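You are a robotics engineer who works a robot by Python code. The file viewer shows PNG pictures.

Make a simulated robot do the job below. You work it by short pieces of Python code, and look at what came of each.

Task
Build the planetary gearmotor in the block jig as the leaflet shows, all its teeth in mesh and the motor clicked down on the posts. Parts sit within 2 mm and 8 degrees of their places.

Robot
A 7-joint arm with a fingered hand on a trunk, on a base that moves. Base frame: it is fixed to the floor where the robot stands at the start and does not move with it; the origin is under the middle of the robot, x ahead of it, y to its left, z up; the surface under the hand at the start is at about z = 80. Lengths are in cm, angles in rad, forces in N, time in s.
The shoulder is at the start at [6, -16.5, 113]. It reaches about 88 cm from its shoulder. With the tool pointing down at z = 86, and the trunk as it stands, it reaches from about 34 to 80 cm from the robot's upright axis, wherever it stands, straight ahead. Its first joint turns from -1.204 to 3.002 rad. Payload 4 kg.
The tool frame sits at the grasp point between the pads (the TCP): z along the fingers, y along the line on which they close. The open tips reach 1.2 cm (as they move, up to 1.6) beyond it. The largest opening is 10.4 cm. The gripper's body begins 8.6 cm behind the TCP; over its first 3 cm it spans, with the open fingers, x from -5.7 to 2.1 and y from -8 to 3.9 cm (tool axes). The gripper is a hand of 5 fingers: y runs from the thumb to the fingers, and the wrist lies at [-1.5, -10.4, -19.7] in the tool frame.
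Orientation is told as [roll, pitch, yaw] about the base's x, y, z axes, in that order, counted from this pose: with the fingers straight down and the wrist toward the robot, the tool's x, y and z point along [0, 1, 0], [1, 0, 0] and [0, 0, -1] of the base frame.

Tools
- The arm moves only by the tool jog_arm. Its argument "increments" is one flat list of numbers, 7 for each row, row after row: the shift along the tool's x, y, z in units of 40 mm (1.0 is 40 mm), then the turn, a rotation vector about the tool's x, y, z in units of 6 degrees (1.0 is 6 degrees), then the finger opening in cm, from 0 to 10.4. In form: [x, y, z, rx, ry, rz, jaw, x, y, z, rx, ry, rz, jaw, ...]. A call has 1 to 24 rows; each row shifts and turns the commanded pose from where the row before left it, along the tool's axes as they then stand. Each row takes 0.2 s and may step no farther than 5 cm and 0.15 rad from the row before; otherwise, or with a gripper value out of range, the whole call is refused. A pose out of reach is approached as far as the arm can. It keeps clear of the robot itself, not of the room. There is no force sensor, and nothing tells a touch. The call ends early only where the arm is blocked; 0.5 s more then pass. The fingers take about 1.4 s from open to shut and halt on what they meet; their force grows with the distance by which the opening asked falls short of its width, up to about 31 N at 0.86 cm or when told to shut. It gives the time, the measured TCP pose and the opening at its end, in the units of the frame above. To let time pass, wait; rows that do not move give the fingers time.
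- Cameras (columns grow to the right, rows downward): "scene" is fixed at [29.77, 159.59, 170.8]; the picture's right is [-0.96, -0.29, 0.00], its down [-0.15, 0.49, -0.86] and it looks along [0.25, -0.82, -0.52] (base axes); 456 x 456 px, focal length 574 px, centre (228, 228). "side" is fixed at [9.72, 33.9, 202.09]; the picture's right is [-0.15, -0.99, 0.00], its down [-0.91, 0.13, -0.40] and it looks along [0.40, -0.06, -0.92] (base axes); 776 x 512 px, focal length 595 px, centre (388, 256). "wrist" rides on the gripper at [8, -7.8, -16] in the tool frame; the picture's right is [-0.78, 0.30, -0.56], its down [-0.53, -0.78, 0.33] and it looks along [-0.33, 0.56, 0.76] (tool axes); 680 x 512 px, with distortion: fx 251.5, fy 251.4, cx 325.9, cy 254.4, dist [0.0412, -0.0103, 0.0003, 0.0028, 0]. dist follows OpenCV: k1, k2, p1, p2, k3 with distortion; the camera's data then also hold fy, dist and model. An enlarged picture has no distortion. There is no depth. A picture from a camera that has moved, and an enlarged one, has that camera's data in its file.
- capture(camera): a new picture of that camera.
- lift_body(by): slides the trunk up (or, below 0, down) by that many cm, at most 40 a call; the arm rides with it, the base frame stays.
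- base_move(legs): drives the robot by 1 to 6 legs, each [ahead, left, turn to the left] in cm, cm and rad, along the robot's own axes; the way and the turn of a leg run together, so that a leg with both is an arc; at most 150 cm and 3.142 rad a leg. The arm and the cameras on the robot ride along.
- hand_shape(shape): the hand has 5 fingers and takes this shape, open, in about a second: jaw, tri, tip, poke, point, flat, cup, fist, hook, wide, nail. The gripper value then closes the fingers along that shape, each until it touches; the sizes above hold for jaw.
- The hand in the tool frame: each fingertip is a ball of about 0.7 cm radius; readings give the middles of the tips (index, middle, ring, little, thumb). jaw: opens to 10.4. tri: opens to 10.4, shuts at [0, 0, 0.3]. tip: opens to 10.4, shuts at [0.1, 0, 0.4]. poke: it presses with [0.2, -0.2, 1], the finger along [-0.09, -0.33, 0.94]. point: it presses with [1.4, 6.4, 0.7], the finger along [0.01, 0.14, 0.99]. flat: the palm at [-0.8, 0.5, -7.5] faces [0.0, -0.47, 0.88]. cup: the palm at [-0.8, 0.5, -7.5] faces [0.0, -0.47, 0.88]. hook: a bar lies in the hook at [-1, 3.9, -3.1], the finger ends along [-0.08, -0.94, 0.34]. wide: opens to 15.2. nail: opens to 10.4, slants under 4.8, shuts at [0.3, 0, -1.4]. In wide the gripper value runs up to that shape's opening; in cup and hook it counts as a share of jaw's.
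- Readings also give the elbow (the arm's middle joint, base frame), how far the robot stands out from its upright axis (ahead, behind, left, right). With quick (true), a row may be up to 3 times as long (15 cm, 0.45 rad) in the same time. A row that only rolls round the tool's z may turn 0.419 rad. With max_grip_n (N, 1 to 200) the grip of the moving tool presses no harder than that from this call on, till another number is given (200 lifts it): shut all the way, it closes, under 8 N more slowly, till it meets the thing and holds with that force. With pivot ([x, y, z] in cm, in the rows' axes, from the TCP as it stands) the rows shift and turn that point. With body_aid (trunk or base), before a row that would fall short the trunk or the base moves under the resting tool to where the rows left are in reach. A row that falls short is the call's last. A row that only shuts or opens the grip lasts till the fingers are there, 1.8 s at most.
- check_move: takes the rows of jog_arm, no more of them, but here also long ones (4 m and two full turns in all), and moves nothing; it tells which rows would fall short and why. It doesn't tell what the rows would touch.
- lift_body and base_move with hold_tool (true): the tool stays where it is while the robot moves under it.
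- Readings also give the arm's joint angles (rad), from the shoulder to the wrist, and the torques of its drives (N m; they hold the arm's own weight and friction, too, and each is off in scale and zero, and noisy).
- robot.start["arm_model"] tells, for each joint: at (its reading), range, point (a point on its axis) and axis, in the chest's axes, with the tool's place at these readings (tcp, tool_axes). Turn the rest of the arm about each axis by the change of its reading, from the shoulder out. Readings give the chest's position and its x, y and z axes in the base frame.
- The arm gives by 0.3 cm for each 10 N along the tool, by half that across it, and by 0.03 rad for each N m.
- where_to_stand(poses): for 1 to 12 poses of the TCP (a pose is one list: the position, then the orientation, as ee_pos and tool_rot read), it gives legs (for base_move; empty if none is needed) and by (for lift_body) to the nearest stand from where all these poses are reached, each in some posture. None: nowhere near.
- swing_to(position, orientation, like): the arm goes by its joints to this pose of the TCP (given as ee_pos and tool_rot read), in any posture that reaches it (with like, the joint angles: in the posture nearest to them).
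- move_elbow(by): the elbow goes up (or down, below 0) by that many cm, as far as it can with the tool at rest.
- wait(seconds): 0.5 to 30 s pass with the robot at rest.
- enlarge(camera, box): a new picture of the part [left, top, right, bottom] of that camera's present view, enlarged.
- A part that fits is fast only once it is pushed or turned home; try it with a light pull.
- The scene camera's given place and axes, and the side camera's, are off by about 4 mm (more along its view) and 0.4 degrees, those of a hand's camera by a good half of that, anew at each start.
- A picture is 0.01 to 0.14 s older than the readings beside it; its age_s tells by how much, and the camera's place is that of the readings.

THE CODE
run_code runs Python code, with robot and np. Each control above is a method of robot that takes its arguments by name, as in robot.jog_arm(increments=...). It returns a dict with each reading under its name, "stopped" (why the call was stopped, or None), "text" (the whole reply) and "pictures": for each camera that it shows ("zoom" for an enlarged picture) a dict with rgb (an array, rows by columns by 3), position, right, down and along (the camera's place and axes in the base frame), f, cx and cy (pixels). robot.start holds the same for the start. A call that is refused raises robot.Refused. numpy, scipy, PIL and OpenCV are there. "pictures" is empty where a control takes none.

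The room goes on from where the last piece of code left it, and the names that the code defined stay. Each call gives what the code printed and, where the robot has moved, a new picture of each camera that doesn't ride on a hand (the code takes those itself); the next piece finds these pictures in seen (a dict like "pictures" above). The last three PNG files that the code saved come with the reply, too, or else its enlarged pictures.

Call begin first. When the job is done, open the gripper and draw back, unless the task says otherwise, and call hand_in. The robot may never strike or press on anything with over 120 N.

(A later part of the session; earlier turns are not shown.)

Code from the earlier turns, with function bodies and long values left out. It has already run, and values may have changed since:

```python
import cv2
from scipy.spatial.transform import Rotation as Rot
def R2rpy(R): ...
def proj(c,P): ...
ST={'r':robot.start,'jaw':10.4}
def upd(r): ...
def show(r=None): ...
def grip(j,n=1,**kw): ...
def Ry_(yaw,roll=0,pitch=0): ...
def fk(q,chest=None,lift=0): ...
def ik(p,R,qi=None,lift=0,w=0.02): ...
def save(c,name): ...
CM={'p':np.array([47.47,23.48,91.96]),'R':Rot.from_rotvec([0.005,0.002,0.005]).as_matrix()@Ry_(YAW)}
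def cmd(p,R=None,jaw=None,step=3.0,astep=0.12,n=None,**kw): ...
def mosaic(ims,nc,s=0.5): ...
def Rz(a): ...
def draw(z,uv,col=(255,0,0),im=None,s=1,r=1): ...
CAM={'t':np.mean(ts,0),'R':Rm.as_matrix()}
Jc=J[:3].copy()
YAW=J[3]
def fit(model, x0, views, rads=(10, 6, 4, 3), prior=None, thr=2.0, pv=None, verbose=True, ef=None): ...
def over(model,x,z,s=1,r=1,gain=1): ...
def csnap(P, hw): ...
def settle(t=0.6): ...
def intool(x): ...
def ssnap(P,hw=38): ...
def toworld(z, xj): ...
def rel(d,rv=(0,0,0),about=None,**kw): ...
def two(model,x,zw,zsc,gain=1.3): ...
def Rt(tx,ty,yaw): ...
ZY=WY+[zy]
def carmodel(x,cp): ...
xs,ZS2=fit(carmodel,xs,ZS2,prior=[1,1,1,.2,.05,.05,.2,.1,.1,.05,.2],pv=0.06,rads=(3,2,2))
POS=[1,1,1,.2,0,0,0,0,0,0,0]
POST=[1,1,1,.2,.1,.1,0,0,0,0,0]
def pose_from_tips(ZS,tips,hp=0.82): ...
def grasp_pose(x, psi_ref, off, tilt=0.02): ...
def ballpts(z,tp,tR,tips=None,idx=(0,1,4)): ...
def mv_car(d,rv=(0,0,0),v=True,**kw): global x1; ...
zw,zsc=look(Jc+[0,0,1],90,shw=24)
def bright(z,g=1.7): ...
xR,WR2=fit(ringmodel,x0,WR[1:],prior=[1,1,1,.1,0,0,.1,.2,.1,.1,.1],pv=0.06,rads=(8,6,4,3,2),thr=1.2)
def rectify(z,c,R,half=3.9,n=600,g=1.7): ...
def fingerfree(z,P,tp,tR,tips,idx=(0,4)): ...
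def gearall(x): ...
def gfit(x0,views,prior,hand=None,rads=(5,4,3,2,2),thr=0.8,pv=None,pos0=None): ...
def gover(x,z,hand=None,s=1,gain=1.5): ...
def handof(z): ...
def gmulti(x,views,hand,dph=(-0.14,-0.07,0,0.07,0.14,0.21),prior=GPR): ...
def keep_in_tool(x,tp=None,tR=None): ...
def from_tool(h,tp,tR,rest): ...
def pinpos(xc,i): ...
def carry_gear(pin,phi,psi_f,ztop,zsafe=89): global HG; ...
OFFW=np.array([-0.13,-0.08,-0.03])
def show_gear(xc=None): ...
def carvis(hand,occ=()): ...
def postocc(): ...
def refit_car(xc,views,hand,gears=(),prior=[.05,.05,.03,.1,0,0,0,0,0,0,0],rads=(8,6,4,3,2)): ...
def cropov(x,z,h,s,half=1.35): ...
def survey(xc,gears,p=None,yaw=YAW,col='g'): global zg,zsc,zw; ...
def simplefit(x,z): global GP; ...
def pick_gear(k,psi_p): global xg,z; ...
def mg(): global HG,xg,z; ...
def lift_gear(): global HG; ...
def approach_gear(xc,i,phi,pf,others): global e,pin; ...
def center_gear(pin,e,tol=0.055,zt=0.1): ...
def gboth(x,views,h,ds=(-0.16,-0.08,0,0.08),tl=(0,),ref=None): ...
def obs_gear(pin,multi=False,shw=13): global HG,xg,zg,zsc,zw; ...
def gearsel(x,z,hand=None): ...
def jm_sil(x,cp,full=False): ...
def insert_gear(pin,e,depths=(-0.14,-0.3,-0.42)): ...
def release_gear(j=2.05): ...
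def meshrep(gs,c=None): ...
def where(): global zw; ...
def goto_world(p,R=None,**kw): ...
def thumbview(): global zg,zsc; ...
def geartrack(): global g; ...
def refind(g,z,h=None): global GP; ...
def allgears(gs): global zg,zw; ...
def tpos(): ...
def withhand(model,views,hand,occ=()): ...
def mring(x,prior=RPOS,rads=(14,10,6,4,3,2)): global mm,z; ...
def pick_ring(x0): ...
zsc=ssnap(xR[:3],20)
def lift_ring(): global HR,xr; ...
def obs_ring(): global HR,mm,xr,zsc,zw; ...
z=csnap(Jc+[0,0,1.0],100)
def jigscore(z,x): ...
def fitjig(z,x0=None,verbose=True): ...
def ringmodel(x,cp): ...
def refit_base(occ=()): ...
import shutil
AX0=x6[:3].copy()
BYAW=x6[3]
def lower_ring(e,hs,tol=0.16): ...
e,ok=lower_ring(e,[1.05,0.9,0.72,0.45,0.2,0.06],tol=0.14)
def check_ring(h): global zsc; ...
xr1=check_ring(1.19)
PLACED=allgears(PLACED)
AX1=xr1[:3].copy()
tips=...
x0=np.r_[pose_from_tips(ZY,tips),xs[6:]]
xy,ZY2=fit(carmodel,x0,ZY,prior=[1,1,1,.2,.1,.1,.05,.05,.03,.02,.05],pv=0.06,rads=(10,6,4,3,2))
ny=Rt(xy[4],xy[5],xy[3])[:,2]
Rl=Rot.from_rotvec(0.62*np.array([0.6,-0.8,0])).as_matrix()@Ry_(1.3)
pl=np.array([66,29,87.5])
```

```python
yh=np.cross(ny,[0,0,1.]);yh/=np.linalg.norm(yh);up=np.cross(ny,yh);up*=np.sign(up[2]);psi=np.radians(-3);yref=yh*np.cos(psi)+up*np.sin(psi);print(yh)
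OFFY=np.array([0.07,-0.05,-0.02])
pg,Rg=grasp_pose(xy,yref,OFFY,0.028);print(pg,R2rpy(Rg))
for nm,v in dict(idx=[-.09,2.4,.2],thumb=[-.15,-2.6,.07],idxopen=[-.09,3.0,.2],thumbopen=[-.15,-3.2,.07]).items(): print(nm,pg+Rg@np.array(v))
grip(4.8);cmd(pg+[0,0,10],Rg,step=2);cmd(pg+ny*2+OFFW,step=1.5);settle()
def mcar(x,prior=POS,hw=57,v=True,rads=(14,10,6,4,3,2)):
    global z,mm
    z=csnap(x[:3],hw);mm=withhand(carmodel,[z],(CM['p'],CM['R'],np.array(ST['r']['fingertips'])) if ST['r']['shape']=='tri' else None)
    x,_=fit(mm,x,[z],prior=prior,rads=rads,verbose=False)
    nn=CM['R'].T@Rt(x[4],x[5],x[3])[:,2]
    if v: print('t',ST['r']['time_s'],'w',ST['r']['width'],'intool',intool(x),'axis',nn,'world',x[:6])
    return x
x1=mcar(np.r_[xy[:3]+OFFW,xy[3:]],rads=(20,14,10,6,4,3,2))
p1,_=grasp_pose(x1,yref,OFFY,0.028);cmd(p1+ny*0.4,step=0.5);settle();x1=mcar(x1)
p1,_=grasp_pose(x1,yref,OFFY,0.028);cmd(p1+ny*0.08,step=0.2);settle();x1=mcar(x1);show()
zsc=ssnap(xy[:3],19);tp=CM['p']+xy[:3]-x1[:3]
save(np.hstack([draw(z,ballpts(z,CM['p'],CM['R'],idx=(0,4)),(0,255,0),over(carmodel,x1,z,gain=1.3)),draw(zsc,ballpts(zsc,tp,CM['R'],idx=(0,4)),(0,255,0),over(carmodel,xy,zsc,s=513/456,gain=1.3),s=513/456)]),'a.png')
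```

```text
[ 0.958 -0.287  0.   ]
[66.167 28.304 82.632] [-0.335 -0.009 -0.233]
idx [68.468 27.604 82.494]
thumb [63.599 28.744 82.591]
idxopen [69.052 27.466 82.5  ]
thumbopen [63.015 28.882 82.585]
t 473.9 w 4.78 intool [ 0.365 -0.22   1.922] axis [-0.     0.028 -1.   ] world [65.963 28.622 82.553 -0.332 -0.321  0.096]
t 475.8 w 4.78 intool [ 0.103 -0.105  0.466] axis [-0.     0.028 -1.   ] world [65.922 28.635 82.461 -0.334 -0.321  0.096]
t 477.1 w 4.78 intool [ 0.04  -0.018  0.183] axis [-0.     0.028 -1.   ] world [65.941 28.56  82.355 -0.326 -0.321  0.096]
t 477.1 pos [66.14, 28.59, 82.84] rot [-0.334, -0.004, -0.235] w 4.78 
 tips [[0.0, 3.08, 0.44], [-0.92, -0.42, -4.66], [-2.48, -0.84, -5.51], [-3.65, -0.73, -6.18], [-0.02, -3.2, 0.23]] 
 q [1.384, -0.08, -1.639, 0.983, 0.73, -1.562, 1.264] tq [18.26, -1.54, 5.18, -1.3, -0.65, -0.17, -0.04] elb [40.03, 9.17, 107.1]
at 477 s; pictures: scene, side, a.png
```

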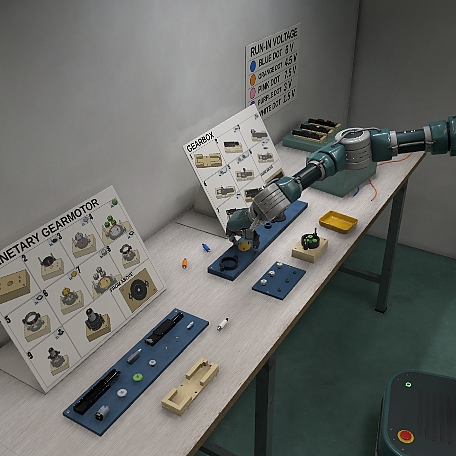

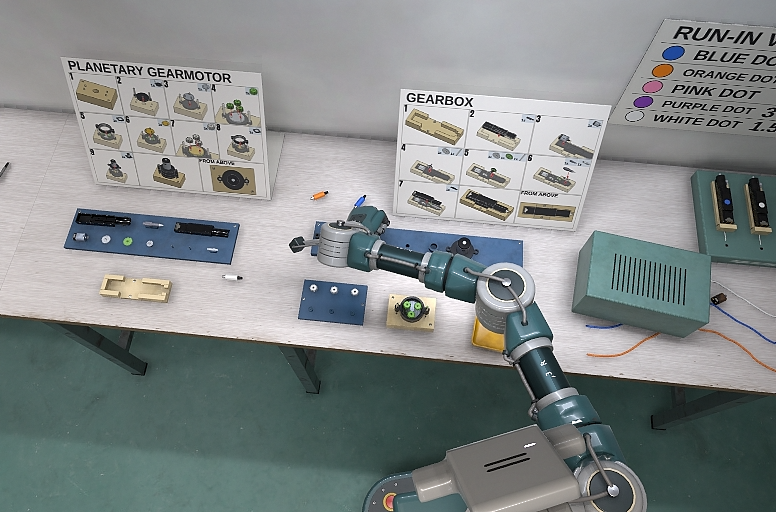

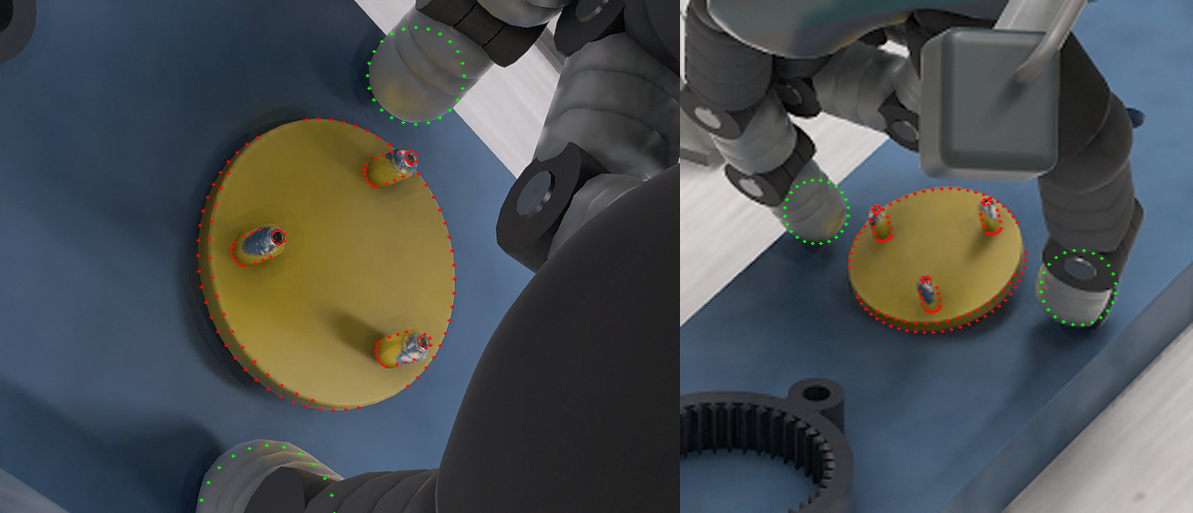

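```python
for i in range(3):
    e=intool(x1)-OFFY
    if abs(e[2])<0.045 and abs(e[0])<0.08: break
    rel(0.8*CM['R']@e,step=0.1);settle();x1=mcar(x1);print(ST['r']['ee_pos'],ST['r']['joint torques'])
grip(4.1);settle();x1=mcar(x1);show()
zsc=ssnap(xy[:3],19);tp=CM['p']+xy[:3]-x1[:3]
save(np.hstack([draw(z,ballpts(z,CM['p'],CM['R'],idx=(0,4)),(0,255,0),over(carmodel,x1,z,gain=1.3)),draw(zsc,ballpts(zsc,tp,CM['R'],idx=(0,4)),(0,255,0),over(carmodel,xy,zsc,s=513/456,gain=1.3),s=513/456)]),'a.png')
```

```text
t 478.5 w 4.78 intool [ 0.009 -0.041  0.166] axis [-0.     0.028 -1.   ] world [65.921 28.463 82.236 -0.327 -0.321  0.096]
[66.17, 28.6, 82.77] [15.77, -0.46, 4.11, -1.34, -0.33, -0.22, -0.04]
t 479.8 w 4.82 intool [ 0.116 -0.039  0.129] axis [-0.     0.028 -1.   ] world [65.935 28.478 82.112 -0.328 -0.321  0.096]
[66.18, 28.48, 82.9] [15.04, -0.13, 3.54, -1.58, -0.2, -0.27, -0.05]
t 481.3 w 4.75 intool [ 0.065 -0.033  0.134] axis [-0.     0.028 -1.   ] world [65.938 28.421 81.999 -0.336 -0.321  0.096]
[66.15, 28.66, 82.81] [12.59, 0.56, 2.34, -1.77, 0.05, -0.44, -0.11]
t 482.8 w 3.58 intool [ 0.453 -0.365 -0.508] axis [-0.     0.028 -1.   ] world [65.743 29.061 82.475 -0.269 -0.321  0.096]
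t 482.8 pos [66.22, 28.38, 82.76] rot [-0.334, -0.011, -0.237] w 3.58 
 tips [[-0.01, 2.3, 0.4], [-0.93, -0.36, -5.15], [-2.47, -0.74, -5.92], [-3.63, -0.76, -6.43], [-0.16, -2.45, 0.2]] 
 q [1.381, -0.077, -1.639, 0.984, 0.723, -1.557, 1.264] tq [13.42, -0.32, 3.17, -1.77, 0.15, 0.07, 0.02] elb [39.88, 8.87, 106.79]
at 483 s; pictures: scene, side, a.png
```

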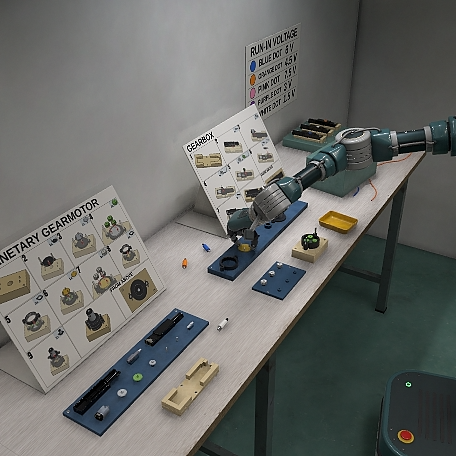

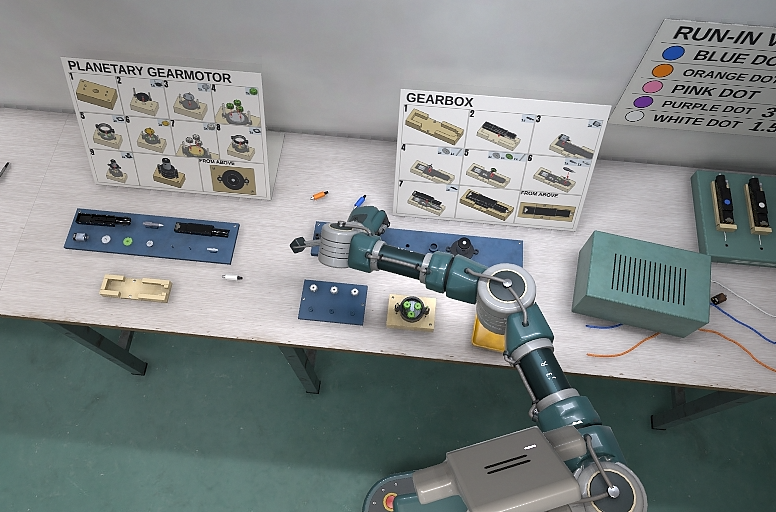

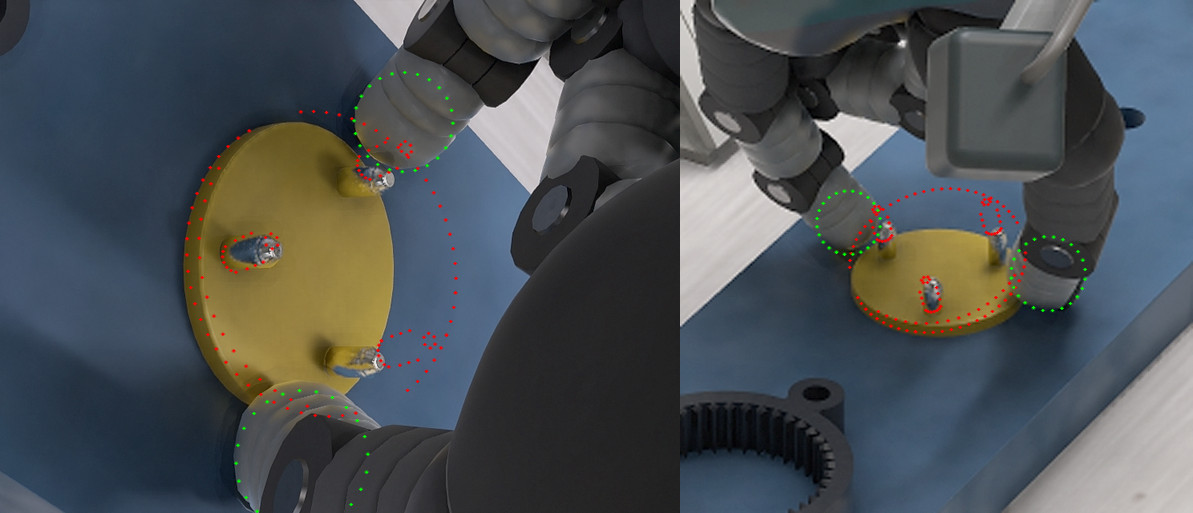

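```python
rel([0,0,0.5],jaw=5.0,step=0.25);rel([0,0,3],step=1);cmd([65.5,28,88],Ry_(YAW));settle()
upd(robot.hand_shape(shape='nail'));grip(4.6);settle();show()
z=csnap(xy[:3],57);zr=dict(z['rep']);zsc=ssnap(xy[:3]+[0,0,3],24)
xy2,v2=fit(carmodel,np.r_[65.95,28.25,82.1,-0.33,0,0,xy[6:]],[zr,zsc],prior=POST,pv=0.06,rads=(20,14,10,6,4,3,2))
save(np.hstack([over(carmodel,xy2,v2[0]),over(carmodel,xy2,v2[1],s=513/456)]),'a.png')
zs=ssnap(CM['p']+[0,0,1.5],16);save(cv2.resize(zs['rgb'],None,fx=2,fy=2,interpolation=cv2.INTER_CUBIC),'b.png')
save(csnap(CM['p']+[0,0,1.3],70),'c.png')
```

```text
t 489.9 pos [65.58, 27.95, 88.2] rot [0.002, -0.001, -0.262] w 4.55 
 tips [[0.03, 2.98, -1.38], [-0.99, -0.41, -4.73], [-2.5, -0.67, -5.51], [-3.53, -0.86, -6.25], [0.05, -3.14, -1.37]] 
 q [1.4, 0.168, -1.482, 1.346, 0.749, -1.501, 1.449] tq [18.75, -0.58, 6.65, -0.71, -0.74, 0.14, -0.06] elb [40.3, 0.44, 107.87]
fit [66.044 28.303 82.114 -0.354 -0.006  0.004  1.843  0.274  1.347  0.177  0.837] sd [0.044 0.056 0.051 0.002 0.003 0.003 0.    0.    0.    0.    0.   ] rms 0.55 n [78, 70]
at 490 s; pictures: scene, side, a.png, b.png, c.png
```

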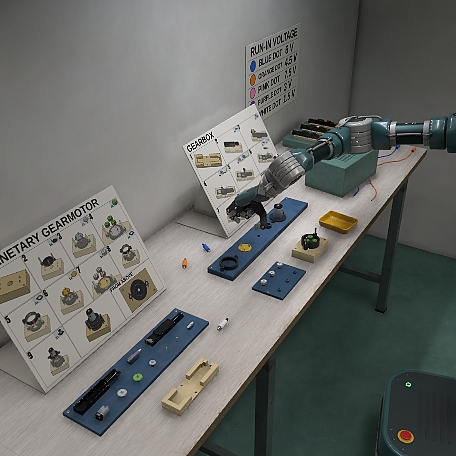

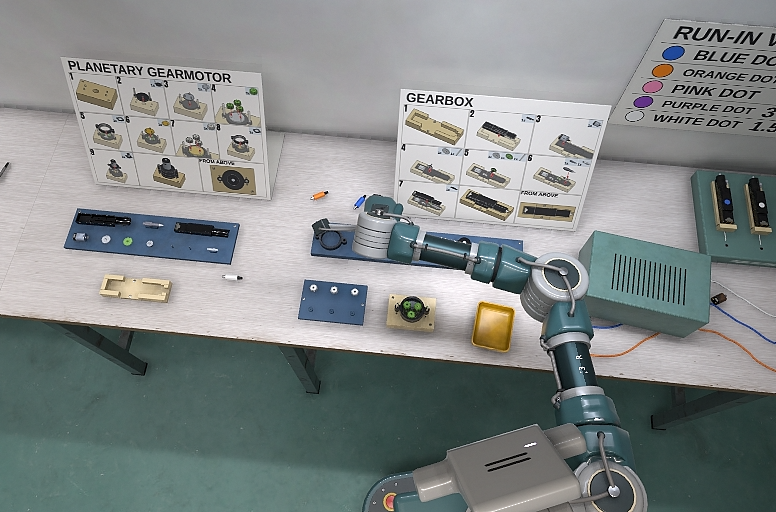

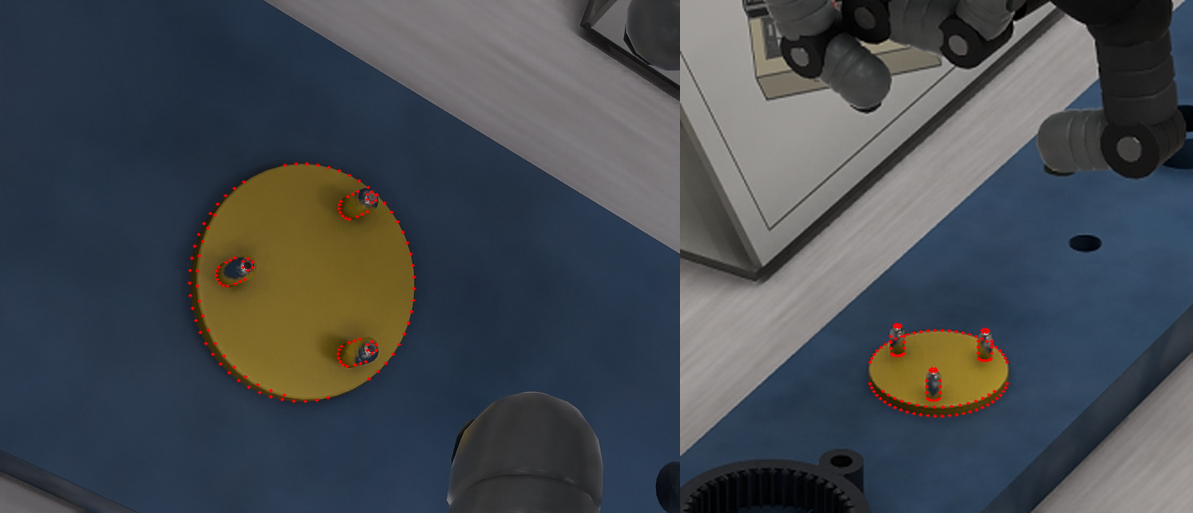

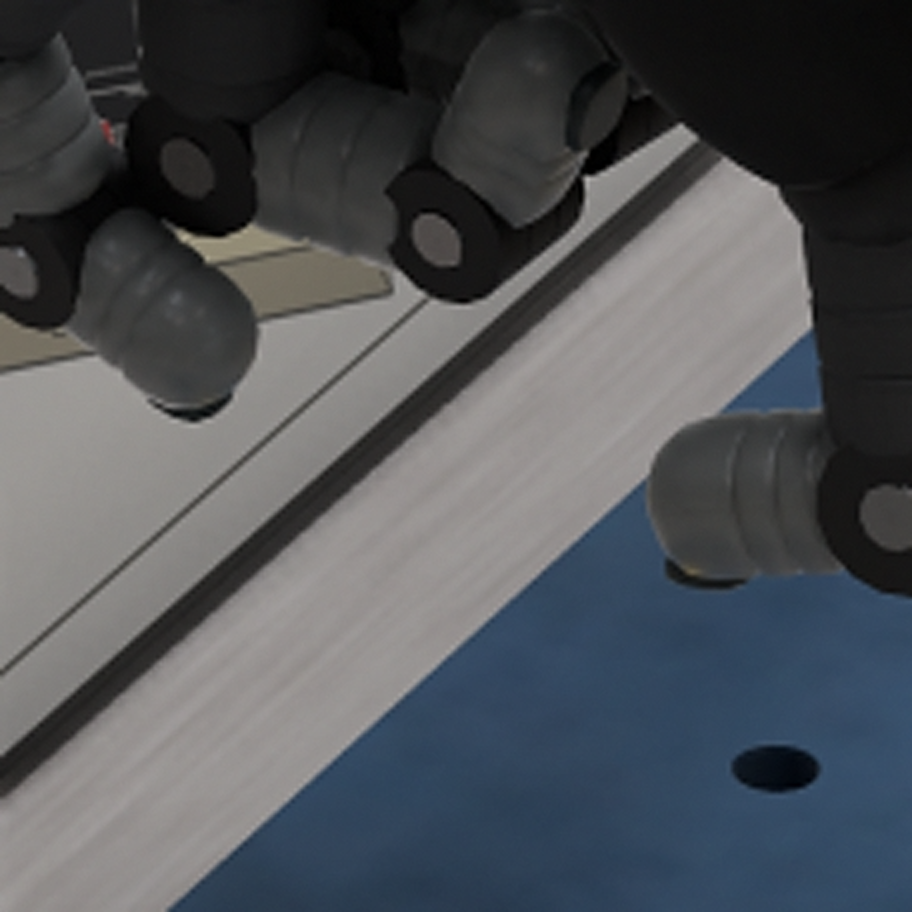

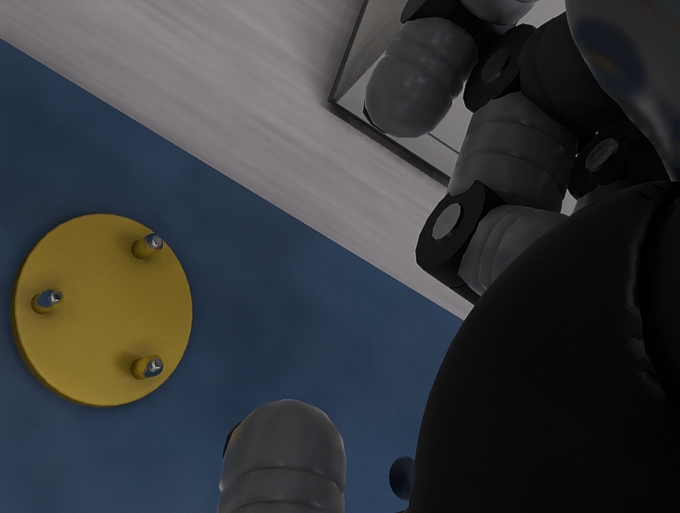

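```python
xy2[4:6]=0;OFFN=np.array([-0.02,-0.14,-0.92]);Rg=Ry_(xy2[3]+np.pi/6)
cmd(xy2[:3]-Rg@OFFN+[0,0,4],Rg);cmd(xy2[:3]-Rg@OFFN+[0,0,1.2]+OFFW,step=1);settle()
x1=mcar(np.r_[xy2[:3]+OFFW,xy2[3:]],rads=(20,14,10,6,4,3,2))
cmd(x1[:3]-Rg@OFFN+[0,0,0.4],step=0.3);settle();x1=mcar(x1);print(ST['r']['joint torques'])
def tq(n=3):
    T=[]
    for i in range(n): T.append(ST['r']['joint torques']); 
    return np.mean(T,0)
def force(t0):
    q=np.array(ST['r']['joint angles']);p,R,_=fk(q);Jm=np.array([(fk(q+np.eye(7)[i]*1e-4)[0]-p)/1e-4/100 for i in range(7)])
    w=np.array([.25,.35,.15,.2,.05,.05,.03]);dt=np.array(ST['r']['joint torques'])-t0
    return -np.linalg.lstsq(Jm/w[:,None],dt/w,rcond=None)[0]
t0=np.array(ST['r']['joint torques'])
for i in range(8):
    e=intool(x1)-OFFN;rel(np.r_[(Rg@e)[:2]*0.5,-0.1]);settle(0.5);x1=mcar(x1);F=force(t0);print('F',F)
    if F[2]>1.8: break
zsc=ssnap(xy2[:3],22);save(np.hstack([over(carmodel,x1,z,gain=1.3),cv2.resize(zsc['rgb'],(513,513),interpolation=cv2.INTER_CUBIC)]),'a.png');show()
```

```text
t 492.6 w 4.55 intool [0.217 0.011 0.455] axis [ 0.  0. -1.] world [66.022 28.483 81.91  -0.35   0.     0.   ]
t 494.6 w 4.55 intool [-0.063 -0.206 -0.38 ] axis [ 0.  0. -1.] world [65.964 28.429 81.77  -0.351  0.     0.   ]
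[18.85, -0.65, 6.93, -0.11, -0.57, 0.39, -0.03]
t 495.7 w 4.55 intool [ 0.056 -0.193 -0.541] axis [ 0.  0. -1.] world [65.928 28.522 81.831 -0.351  0.     0.   ]
F [-0.019 -0.063  0.074]
t 496.6 w 4.55 intool [-0.048 -0.148 -0.588] axis [ 0.  0. -1.] world [65.957 28.46  81.777 -0.349  0.     0.   ]
F [ 0.221  0.082 -0.308]
t 497.6 w 4.55 intool [-0.032 -0.124 -0.748] axis [ 0.  0. -1.] world [65.976 28.465 81.838 -0.348  0.     0.   ]
F [-0.065  0.093 -0.152]
t 498.5 w 4.55 intool [-0.031 -0.099 -0.8  ] axis [ 0.  0. -1.] world [66.01  28.466 81.79  -0.349  0.     0.   ]
F [-0.128  0.036  0.211]
t 499.5 w 4.55 intool [-0.037 -0.171 -0.857] axis [ 0.  0. -1.] world [65.961 28.446 81.747 -0.352  0.     0.   ]
F [-0.083 -0.31   0.352]
t 500.6 w 4.55 intool [-0.035 -0.118 -0.986] axis [ 0.  0. -1.] world [66.    28.447 81.776 -0.352  0.     0.   ]
F [-0.374 -0.024  0.672]
t 502.2 w 4.48 intool [-0.116 -0.171 -1.02 ] axis [ 0.  0. -1.] world [65.972 28.352 81.709 -0.352  0.     0.   ]
F [ 0.33  -0.446  2.417]
t 502.2 pos [66.33, 28.51, 81.02] rot [-0.002, -0.003, 0.168] w 4.48 
 tips [[0.03, 2.98, -1.38], [-0.99, -0.41, -4.73], [-2.5, -0.67, -5.51], [-3.53, -0.86, -6.25], [0.11, -3.14, -1.47]] 
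 q [1.299, 0.237, -1.543, 1.314, 0.754, -1.108, 1.082] tq [17.43, -1.45, 5.97, -0.09, -0.32, 0.3, -0.04] elb [39.25, -1.67, 104.55]
at 502 s; pictures: scene, side, a.png
```

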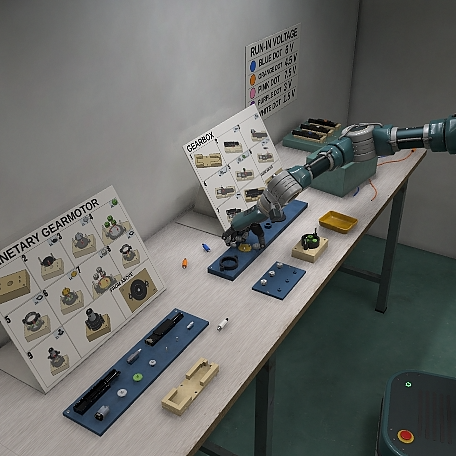

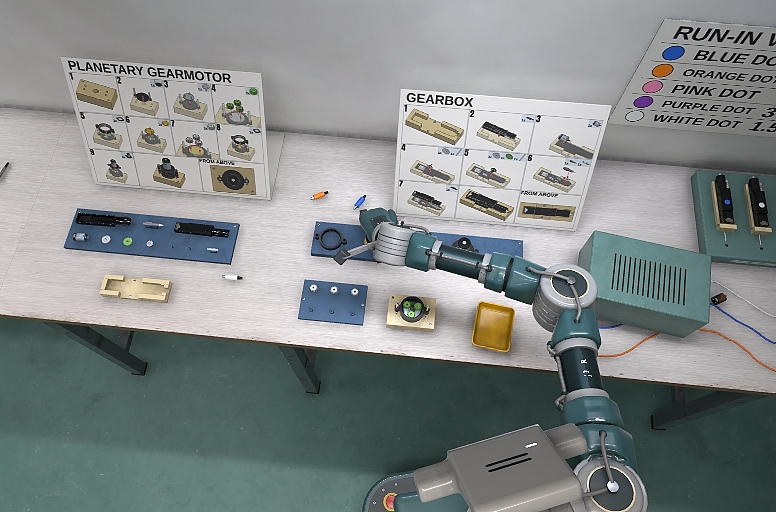

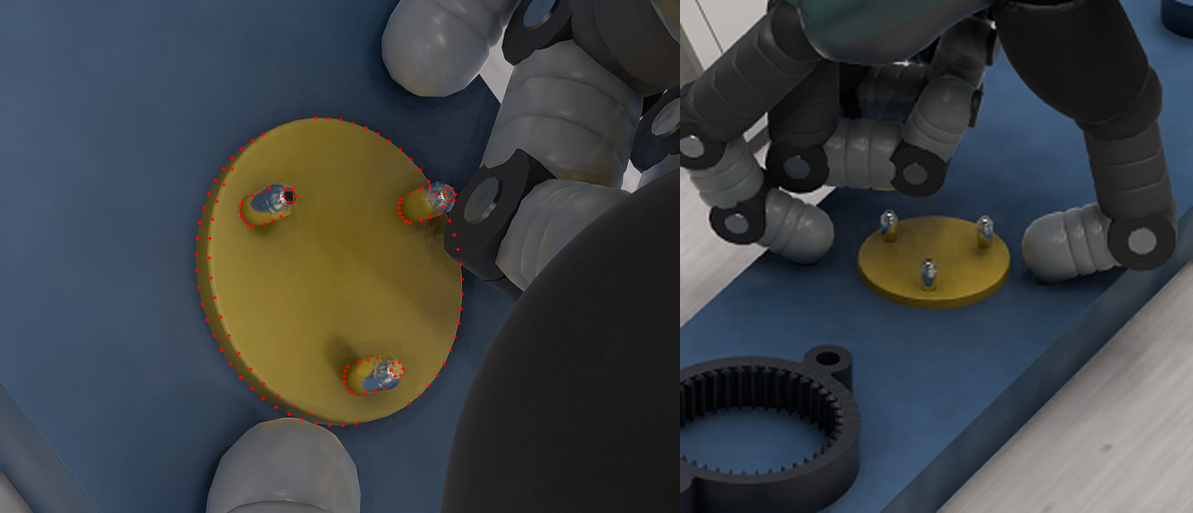

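```python
def pic2(P=None,hw=22):
    zsc=ssnap(x1[:3] if P is None else P,hw);return np.hstack([over(carmodel,x1,z,gain=1.3),cv2.resize(zsc['rgb'],(513,513),interpolation=cv2.INTER_CUBIC)])
grip(0,max_grip_n=5);settle(1.0);x1=mcar(x1,POST);show();print(force(t0));a1=pic2(xy2[:3],16)
mv_car([0,0,0.4],step=0.4);settle(0.8);x1=mcar(x1,POST);show();print(force(t0));a2=pic2(xy2[:3],16)
save(np.vstack([a1,a2]),'a.png')
```

```text
t 503.9 w 3.09 intool [-0.073 -0.097 -1.061] axis [-0.001 -0.    -1.   ] world [66.038 28.406 81.751 -0.339  0.001  0.   ]
t 503.9 pos [66.24, 28.48, 80.93] rot [-0.002, -0.003, 0.168] w 3.09 
 tips [[0.16, 2.18, -1.42], [-0.86, -0.29, -5.43], [-2.57, -0.68, -6.14], [-3.56, -0.69, -6.76], [0.2, -2.5, -1.55]] 
 q [1.299, 0.239, -1.545, 1.314, 0.752, -1.108, 1.082] tq [17.89, -0.93, 6.25, -0.39, -0.45, 0.3, -0.04] elb [39.23, -1.86, 104.52]
[-0.188 -0.12   1.885]
t 505.1 w 3.04 intool [-0.054 -0.097 -1.008] axis [ 0.06   0.015 -0.998] world [66.035 28.426 82.097 -0.346 -0.062  0.004]
t 505.9 w 3.04 intool [-0.05  -0.1   -1.014] axis [ 0.06   0.015 -0.998] world [66.032 28.429 82.104 -0.35  -0.062  0.005]
t 505.9 pos [66.27, 28.47, 81.24] rot [-0.002, -0.003, 0.168] w 3.04 
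 tips [[0.16, 2.18, -1.42], [-0.97, -0.23, -5.81], [-2.53, -0.66, -6.39], [-3.72, -0.59, -6.86], [0.28, -2.56, -1.35]] 
 q [1.302, 0.241, -1.539, 1.319, 0.756, -1.115, 1.08] tq [18.39, -0.52, 7.05, -0.15, -0.57, 0.39, 0.02] elb [39.41, -2.04, 104.85]
[-0.205 -0.169  0.343]
at 506 s; pictures: scene, side, a.png
```

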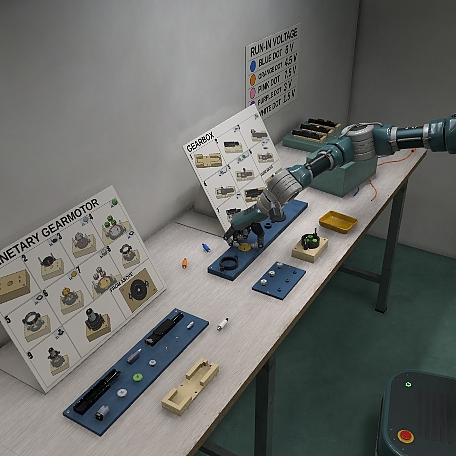

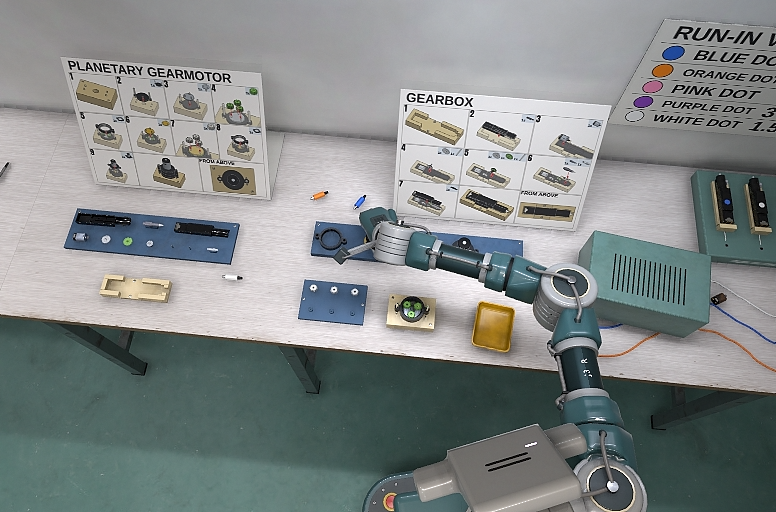

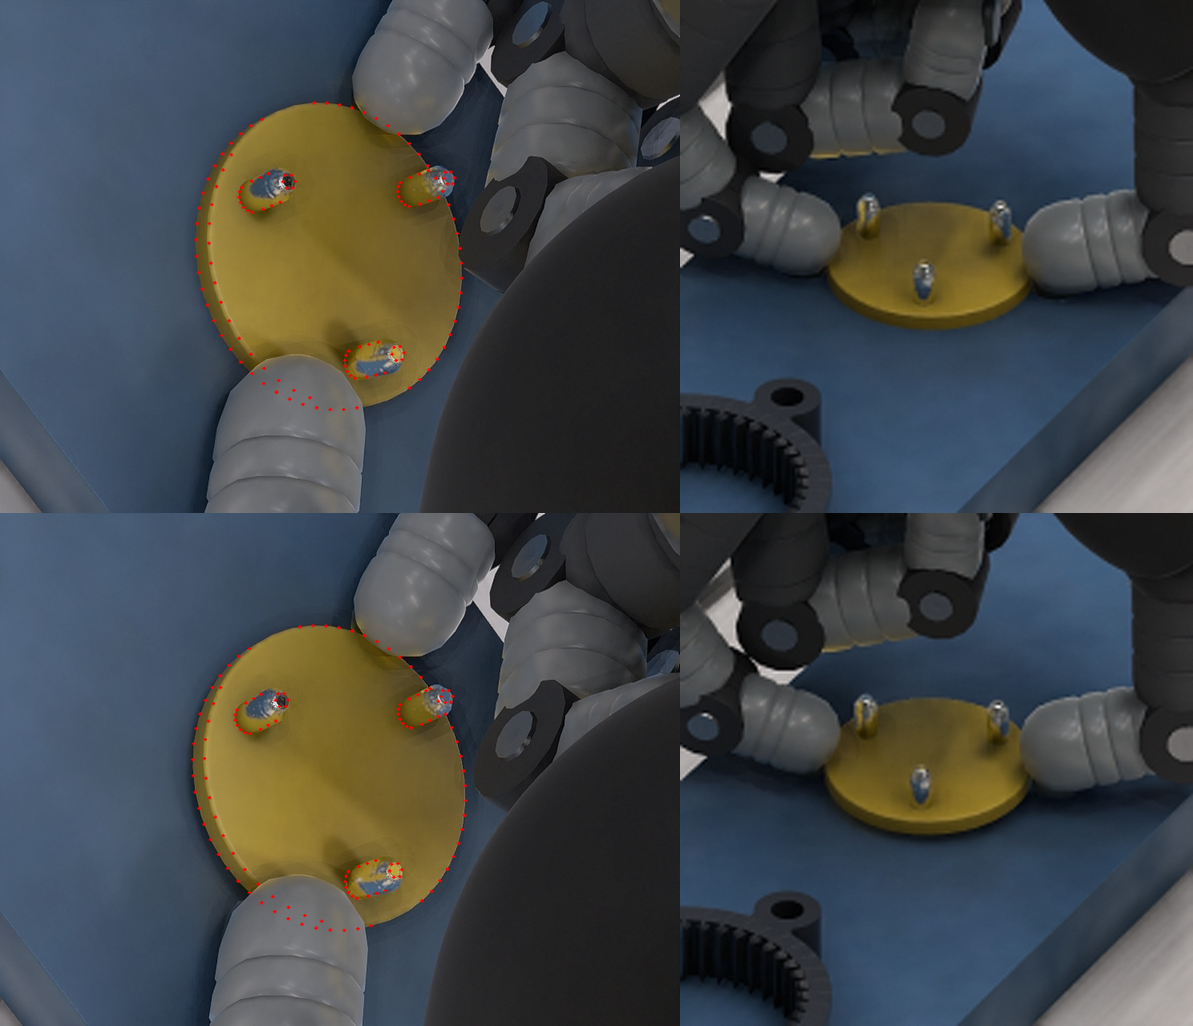

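```python
import inspect
x1=mcar(x1,POST)
save(over(mm,x1,z,gain=1.3),'a.png')
```

```text
t 505.9 w 3.04 intool [-0.05  -0.1   -1.013] axis [ 0.062  0.017 -0.998] world [66.032 28.429 82.103 -0.35  -0.064  0.007]
at 506 s; pictures: a.png
```

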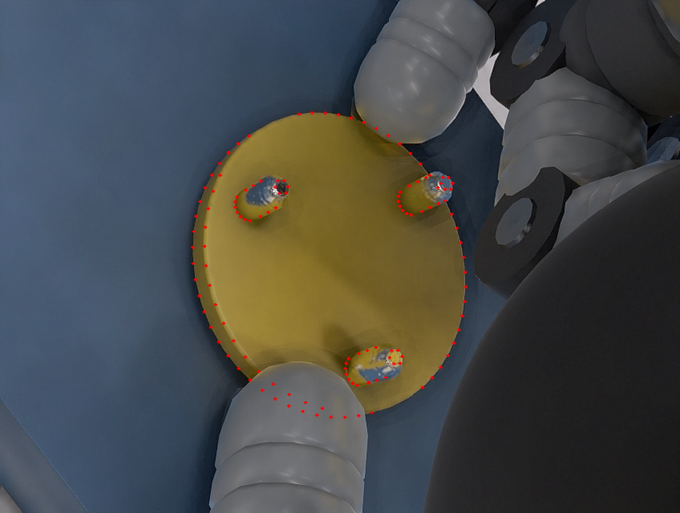

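```python
mv_car([0,0,0.5],step=0.25)
mv_car([0,0,0.8],step=0.4)
mv_car([0,0,2.0],step=0.8)
zsc=ssnap(x1[:3]-OFFW,18)
two(mm,x1,z,zsc)
```

```text
t 507.0 w 3.08 intool [-0.076 -0.046 -1.006] axis [ 0.07   0.035 -0.997] world [66.089 28.412 82.595 -0.337 -0.075  0.023]
t 508.2 w 3.08 intool [-0.076 -0.046 -1.004] axis [ 0.071  0.034 -0.997] world [66.089 28.413 83.393 -0.337 -0.076  0.022]
t 509.8 w 3.08 intool [-0.086 -0.033 -0.971] axis [ 0.08   0.039 -0.996] world [66.104 28.405 85.36  -0.344 -0.086  0.025]
at 510 s; pictures: scene, side, a.png
```

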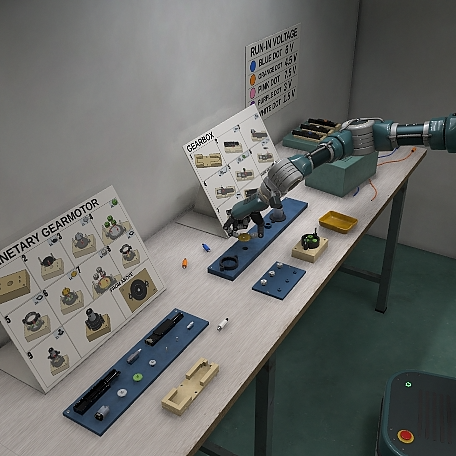

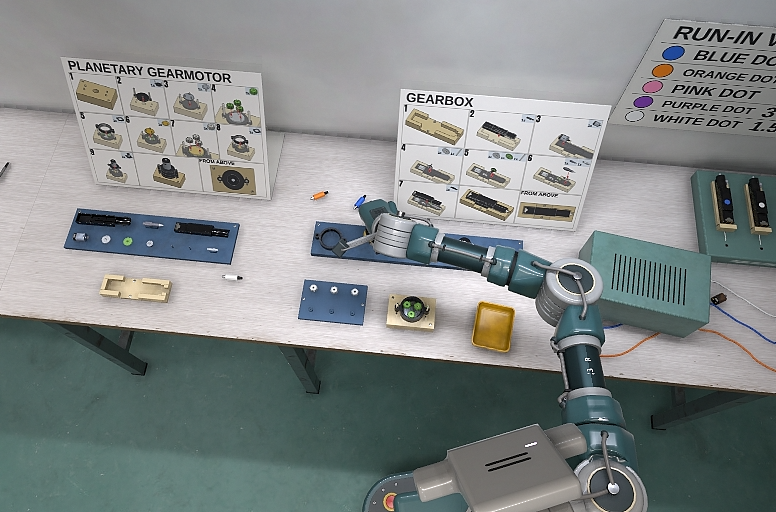

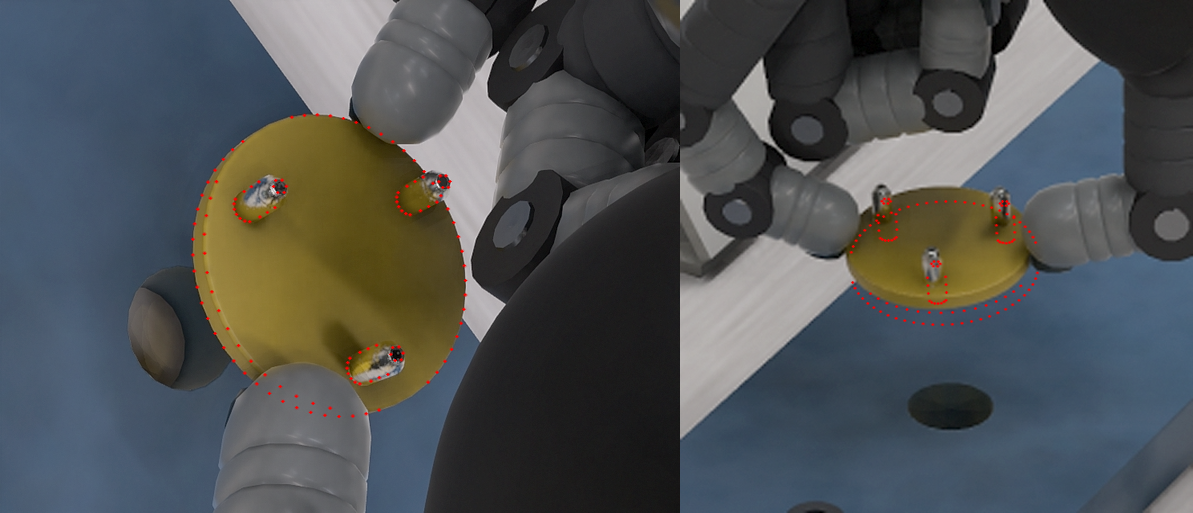

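```python
mv_car([-2,0,3.0],step=1.0)
mv_car([-2,0,1.0],rv=[0.5,0,0],step=1.0,astep=0.08)
zsc=ssnap(x1[:3]-OFFW,13)
two(mm,x1,z,zsc);save(cv2.resize(bright(zsc,1.5).astype(np.uint8),None,fx=2,fy=2,interpolation=cv2.INTER_CUBIC),'b.png')
```

```text
t 511.4 w 3.08 intool [-0.086 -0.031 -0.967] axis [ 0.085  0.038 -0.996] world [64.105 28.405 88.357 -0.34  -0.091  0.023]
t 513.8 w 3.11 intool [-0.076 -0.105 -1.027] axis [ 0.077 -0.01  -0.997] world [62.031 27.922 89.247 -0.328  0.426 -0.023]
at 514 s; pictures: scene, side, a.png, b.png
```

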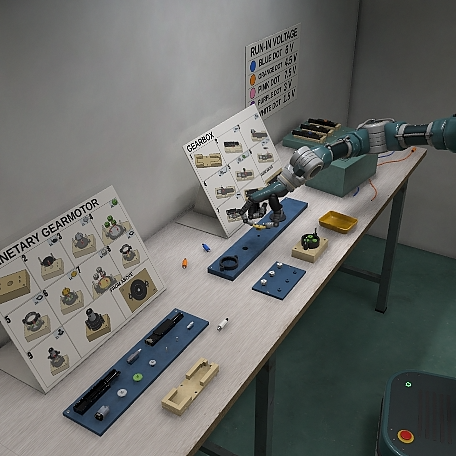

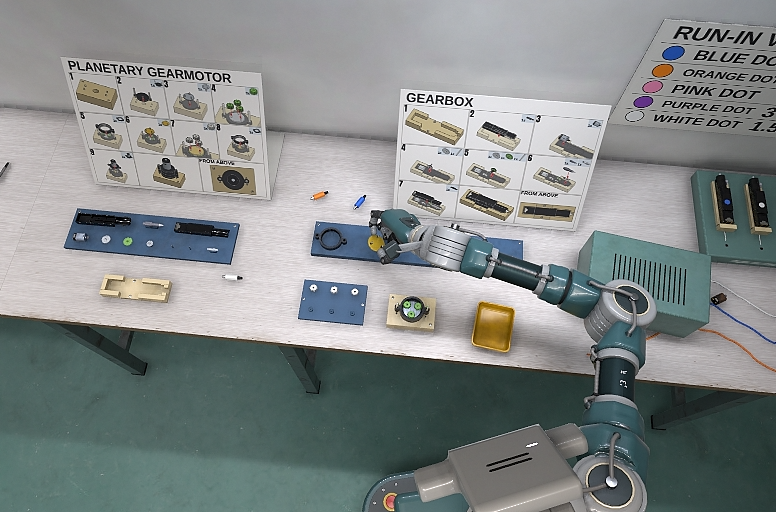

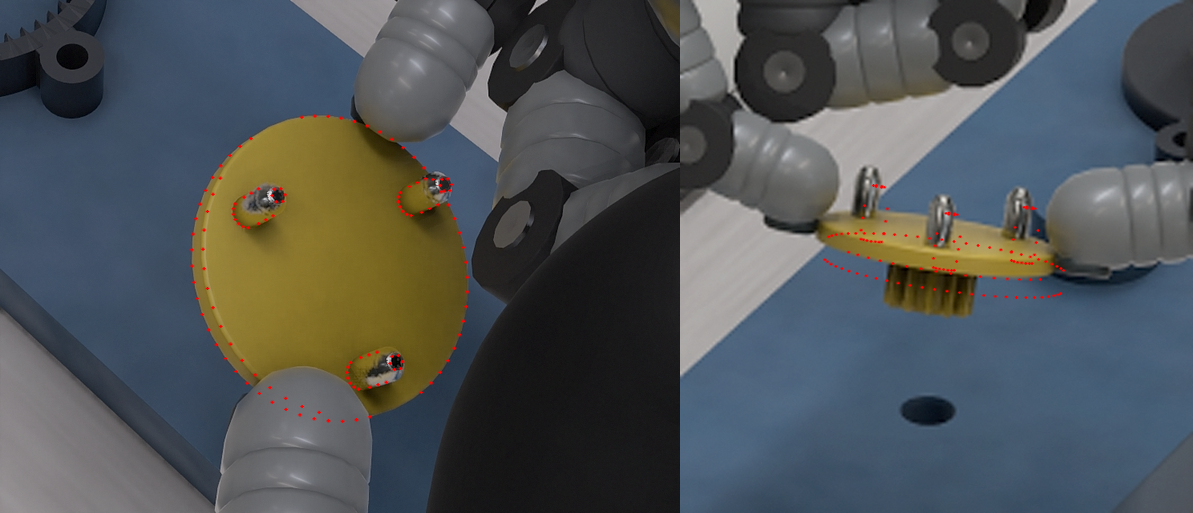

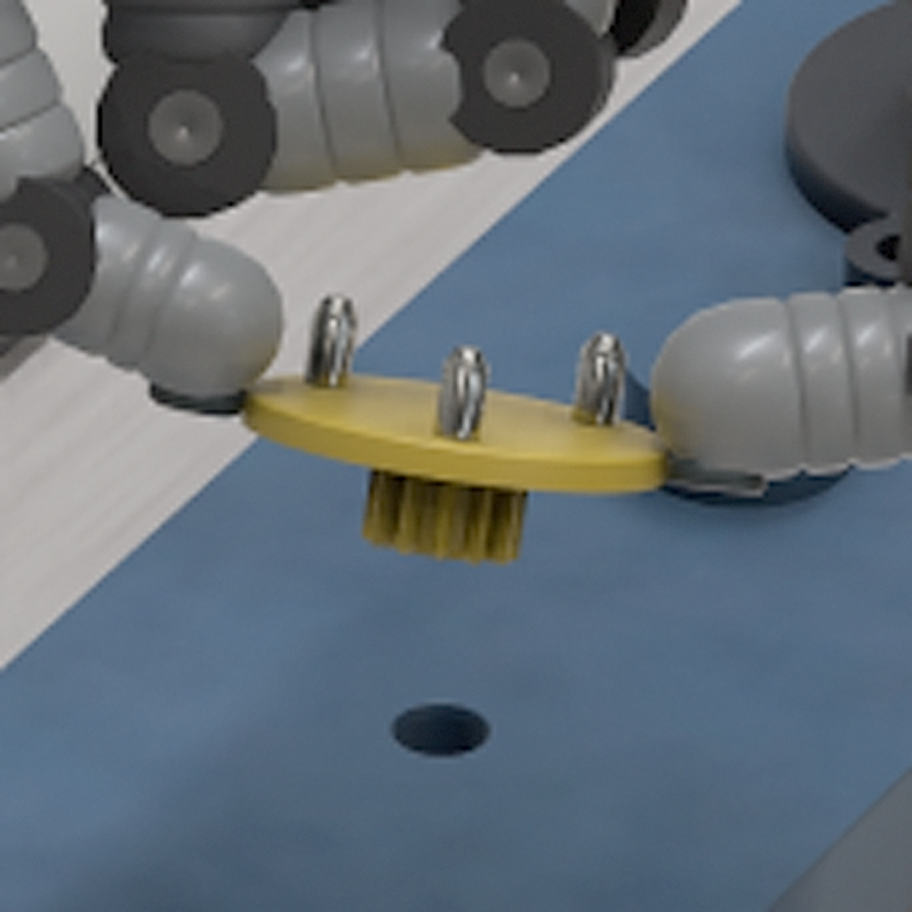

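```python
xs_,_=fit(carmodel,x1+np.r_[0.15,0,0.25,np.zeros(8)],[zsc],prior=[.3,.05,.3,.03,.03,.03,0,0,0,0,0],rads=(10,6,4,3,2))
zs2=ssnap(xs_[:3]-[0,0,0.4],9)
S=3
im=draw(zs2,proj(zs2,carmodel(xs_,zs2['position'])[0]),s=S,r=1,im=cv2.resize(bright(zs2,1.6).astype(np.uint8),None,fx=S,fy=S,interpolation=cv2.INTER_CUBIC))
R=Rt(xs_[4],xs_[5],xs_[3])
for ph,col in [(0,(255,0,0)),(15,(0,255,255))]:
    P=np.array([xs_[:3]+R@[0.69*np.cos(a),0.69*np.sin(a),-1.2] for a in np.radians(ph+30*np.arange(12))])
    ok=((P-xs_[:3])@(zs2['position']-xs_[:3]))>np.mean((P-xs_[:3])@(zs2['position']-xs_[:3]))
    im=draw(zs2,proj(zs2,P[ok]),col,im,s=S,r=2.5)
save(im[300:1150],'a.png')
# brightness around the sun at several depths
from scipy.ndimage import map_coordinates
dv=R.T@(zs2['position']-xs_[:3]);a0=np.arctan2(dv[1],dv[0]);print(np.degrees(a0),np.degrees(np.arcsin(dv[2]/np.linalg.norm(dv))))
aa=a0+np.radians(np.arange(-60,61,3))
g=zs2['rgb'].astype(float).mean(2)
prof=np.mean([map_coordinates(g,proj(zs2,np.array([xs_[:3]+R@[0.69*np.cos(a),0.69*np.sin(a),h] for a in aa]))[:,::-1].T-0.5,order=1) for h in (-0.7,-0.8,-0.9)],0)
print([(int(round(np.degrees(a))),int(p)) for a,p in zip(aa,prof)])
```

```text
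fit [62.177 27.916 89.605 -0.328  0.407 -0.031  1.843  0.274  1.347  0.177  0.837] sd [0.013 0.049 0.031 0.005 0.002 0.002 0.    0.    0.    0.    0.   ] rms 0.55 n [39]
120.00436316541537 8.732409097378342
[(60, 33), (63, 38), (66, 36), (69, 28), (72, 23), (75, 22), (78, 19), (81, 15), (84, 11), (87, 14), (90, 32), (93, 42), (96, 35), (99, 30), (102, 23), (105, 21), (108, 28), (111, 29), (114, 27), (117, 31), (120, 40), (123, 39), (126, 32), (129, 33), (132, 35), (135, 32), (138, 21), (141, 18), (144, 23), (147, 27), (150, 38), (153, 38), (156, 22), (159, 12), (162, 13), (165, 17), (168, 21), (171, 24), (174, 26), (177, 32), (180, 40)]
at 514 s; pictures: a.png
```

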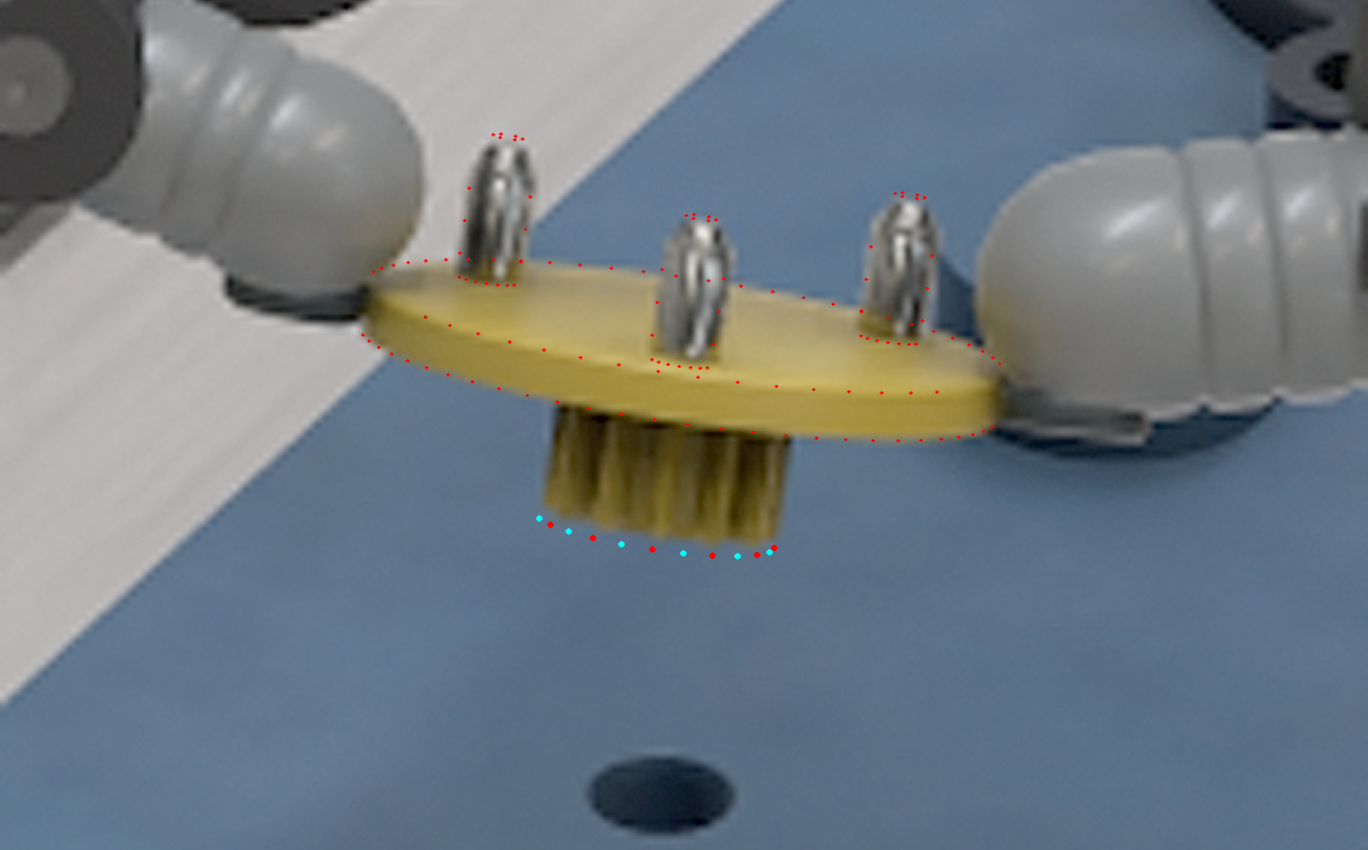

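```python
def car_to(p,yaw,step=1.5,astep=0.08):
    global x1
    h=keep_in_tool(x1);R=Rz(yaw)@h[1].T
    cmd(np.array(p)-R@h[0],R,step=step,astep=astep);settle(0.5)
    x1=mcar(from_tool(h,CM['p'],CM['R'],x1[6:]),POST)
car_to(x1[:3]+[0,0,0.5],-0.5)
car_to(np.r_[AX1[:2],89.0]+OFFW,BYAW+np.radians(-42.5))
show();t0=np.array(ST['r']['joint torques'])
tp,tR=where();zsc=ssnap(AX1+[0,0,2.0],24)
a=bright(zw,1.3).astype(np.uint8);b=cv2.resize(bright(zsc,1.3).astype(np.uint8),(513,513));save(np.hstack([a,b]),'a.png');print(tp-CM['p'])
```

```text
t 515.9 w 3.09 intool [-0.119 -0.006 -0.942] axis [ 0.098  0.038 -0.994] world [62.129 27.885 89.658 -0.523 -0.021  0.048]
t 518.8 w 3.06 intool [-0.127 -0.043 -0.946] axis [ 0.104  0.025 -0.994] world [48.383 22.376 88.972 -0.983 -0.011 -0.009]
t 518.8 pos [48.61, 22.49, 88.2] rot [0.094, -0.04, -0.474] w 3.06 
 tips [[0.2, 2.27, -1.37], [-0.97, -0.23, -5.81], [-2.5, -0.51, -6.43], [-3.72, -0.59, -6.86], [0.1, -2.42, -1.49]] 
 q [1.326, 0.403, -1.532, 2.086, 0.695, -1.906, 2.044] tq [14.86, -0.54, 6.55, -0.74, -0.68, -0.2, -0.02] elb [38.1, -7.03, 105.84]
[ 0.146 -0.058  0.226]
at 519 s; pictures: scene, side, a.png
```

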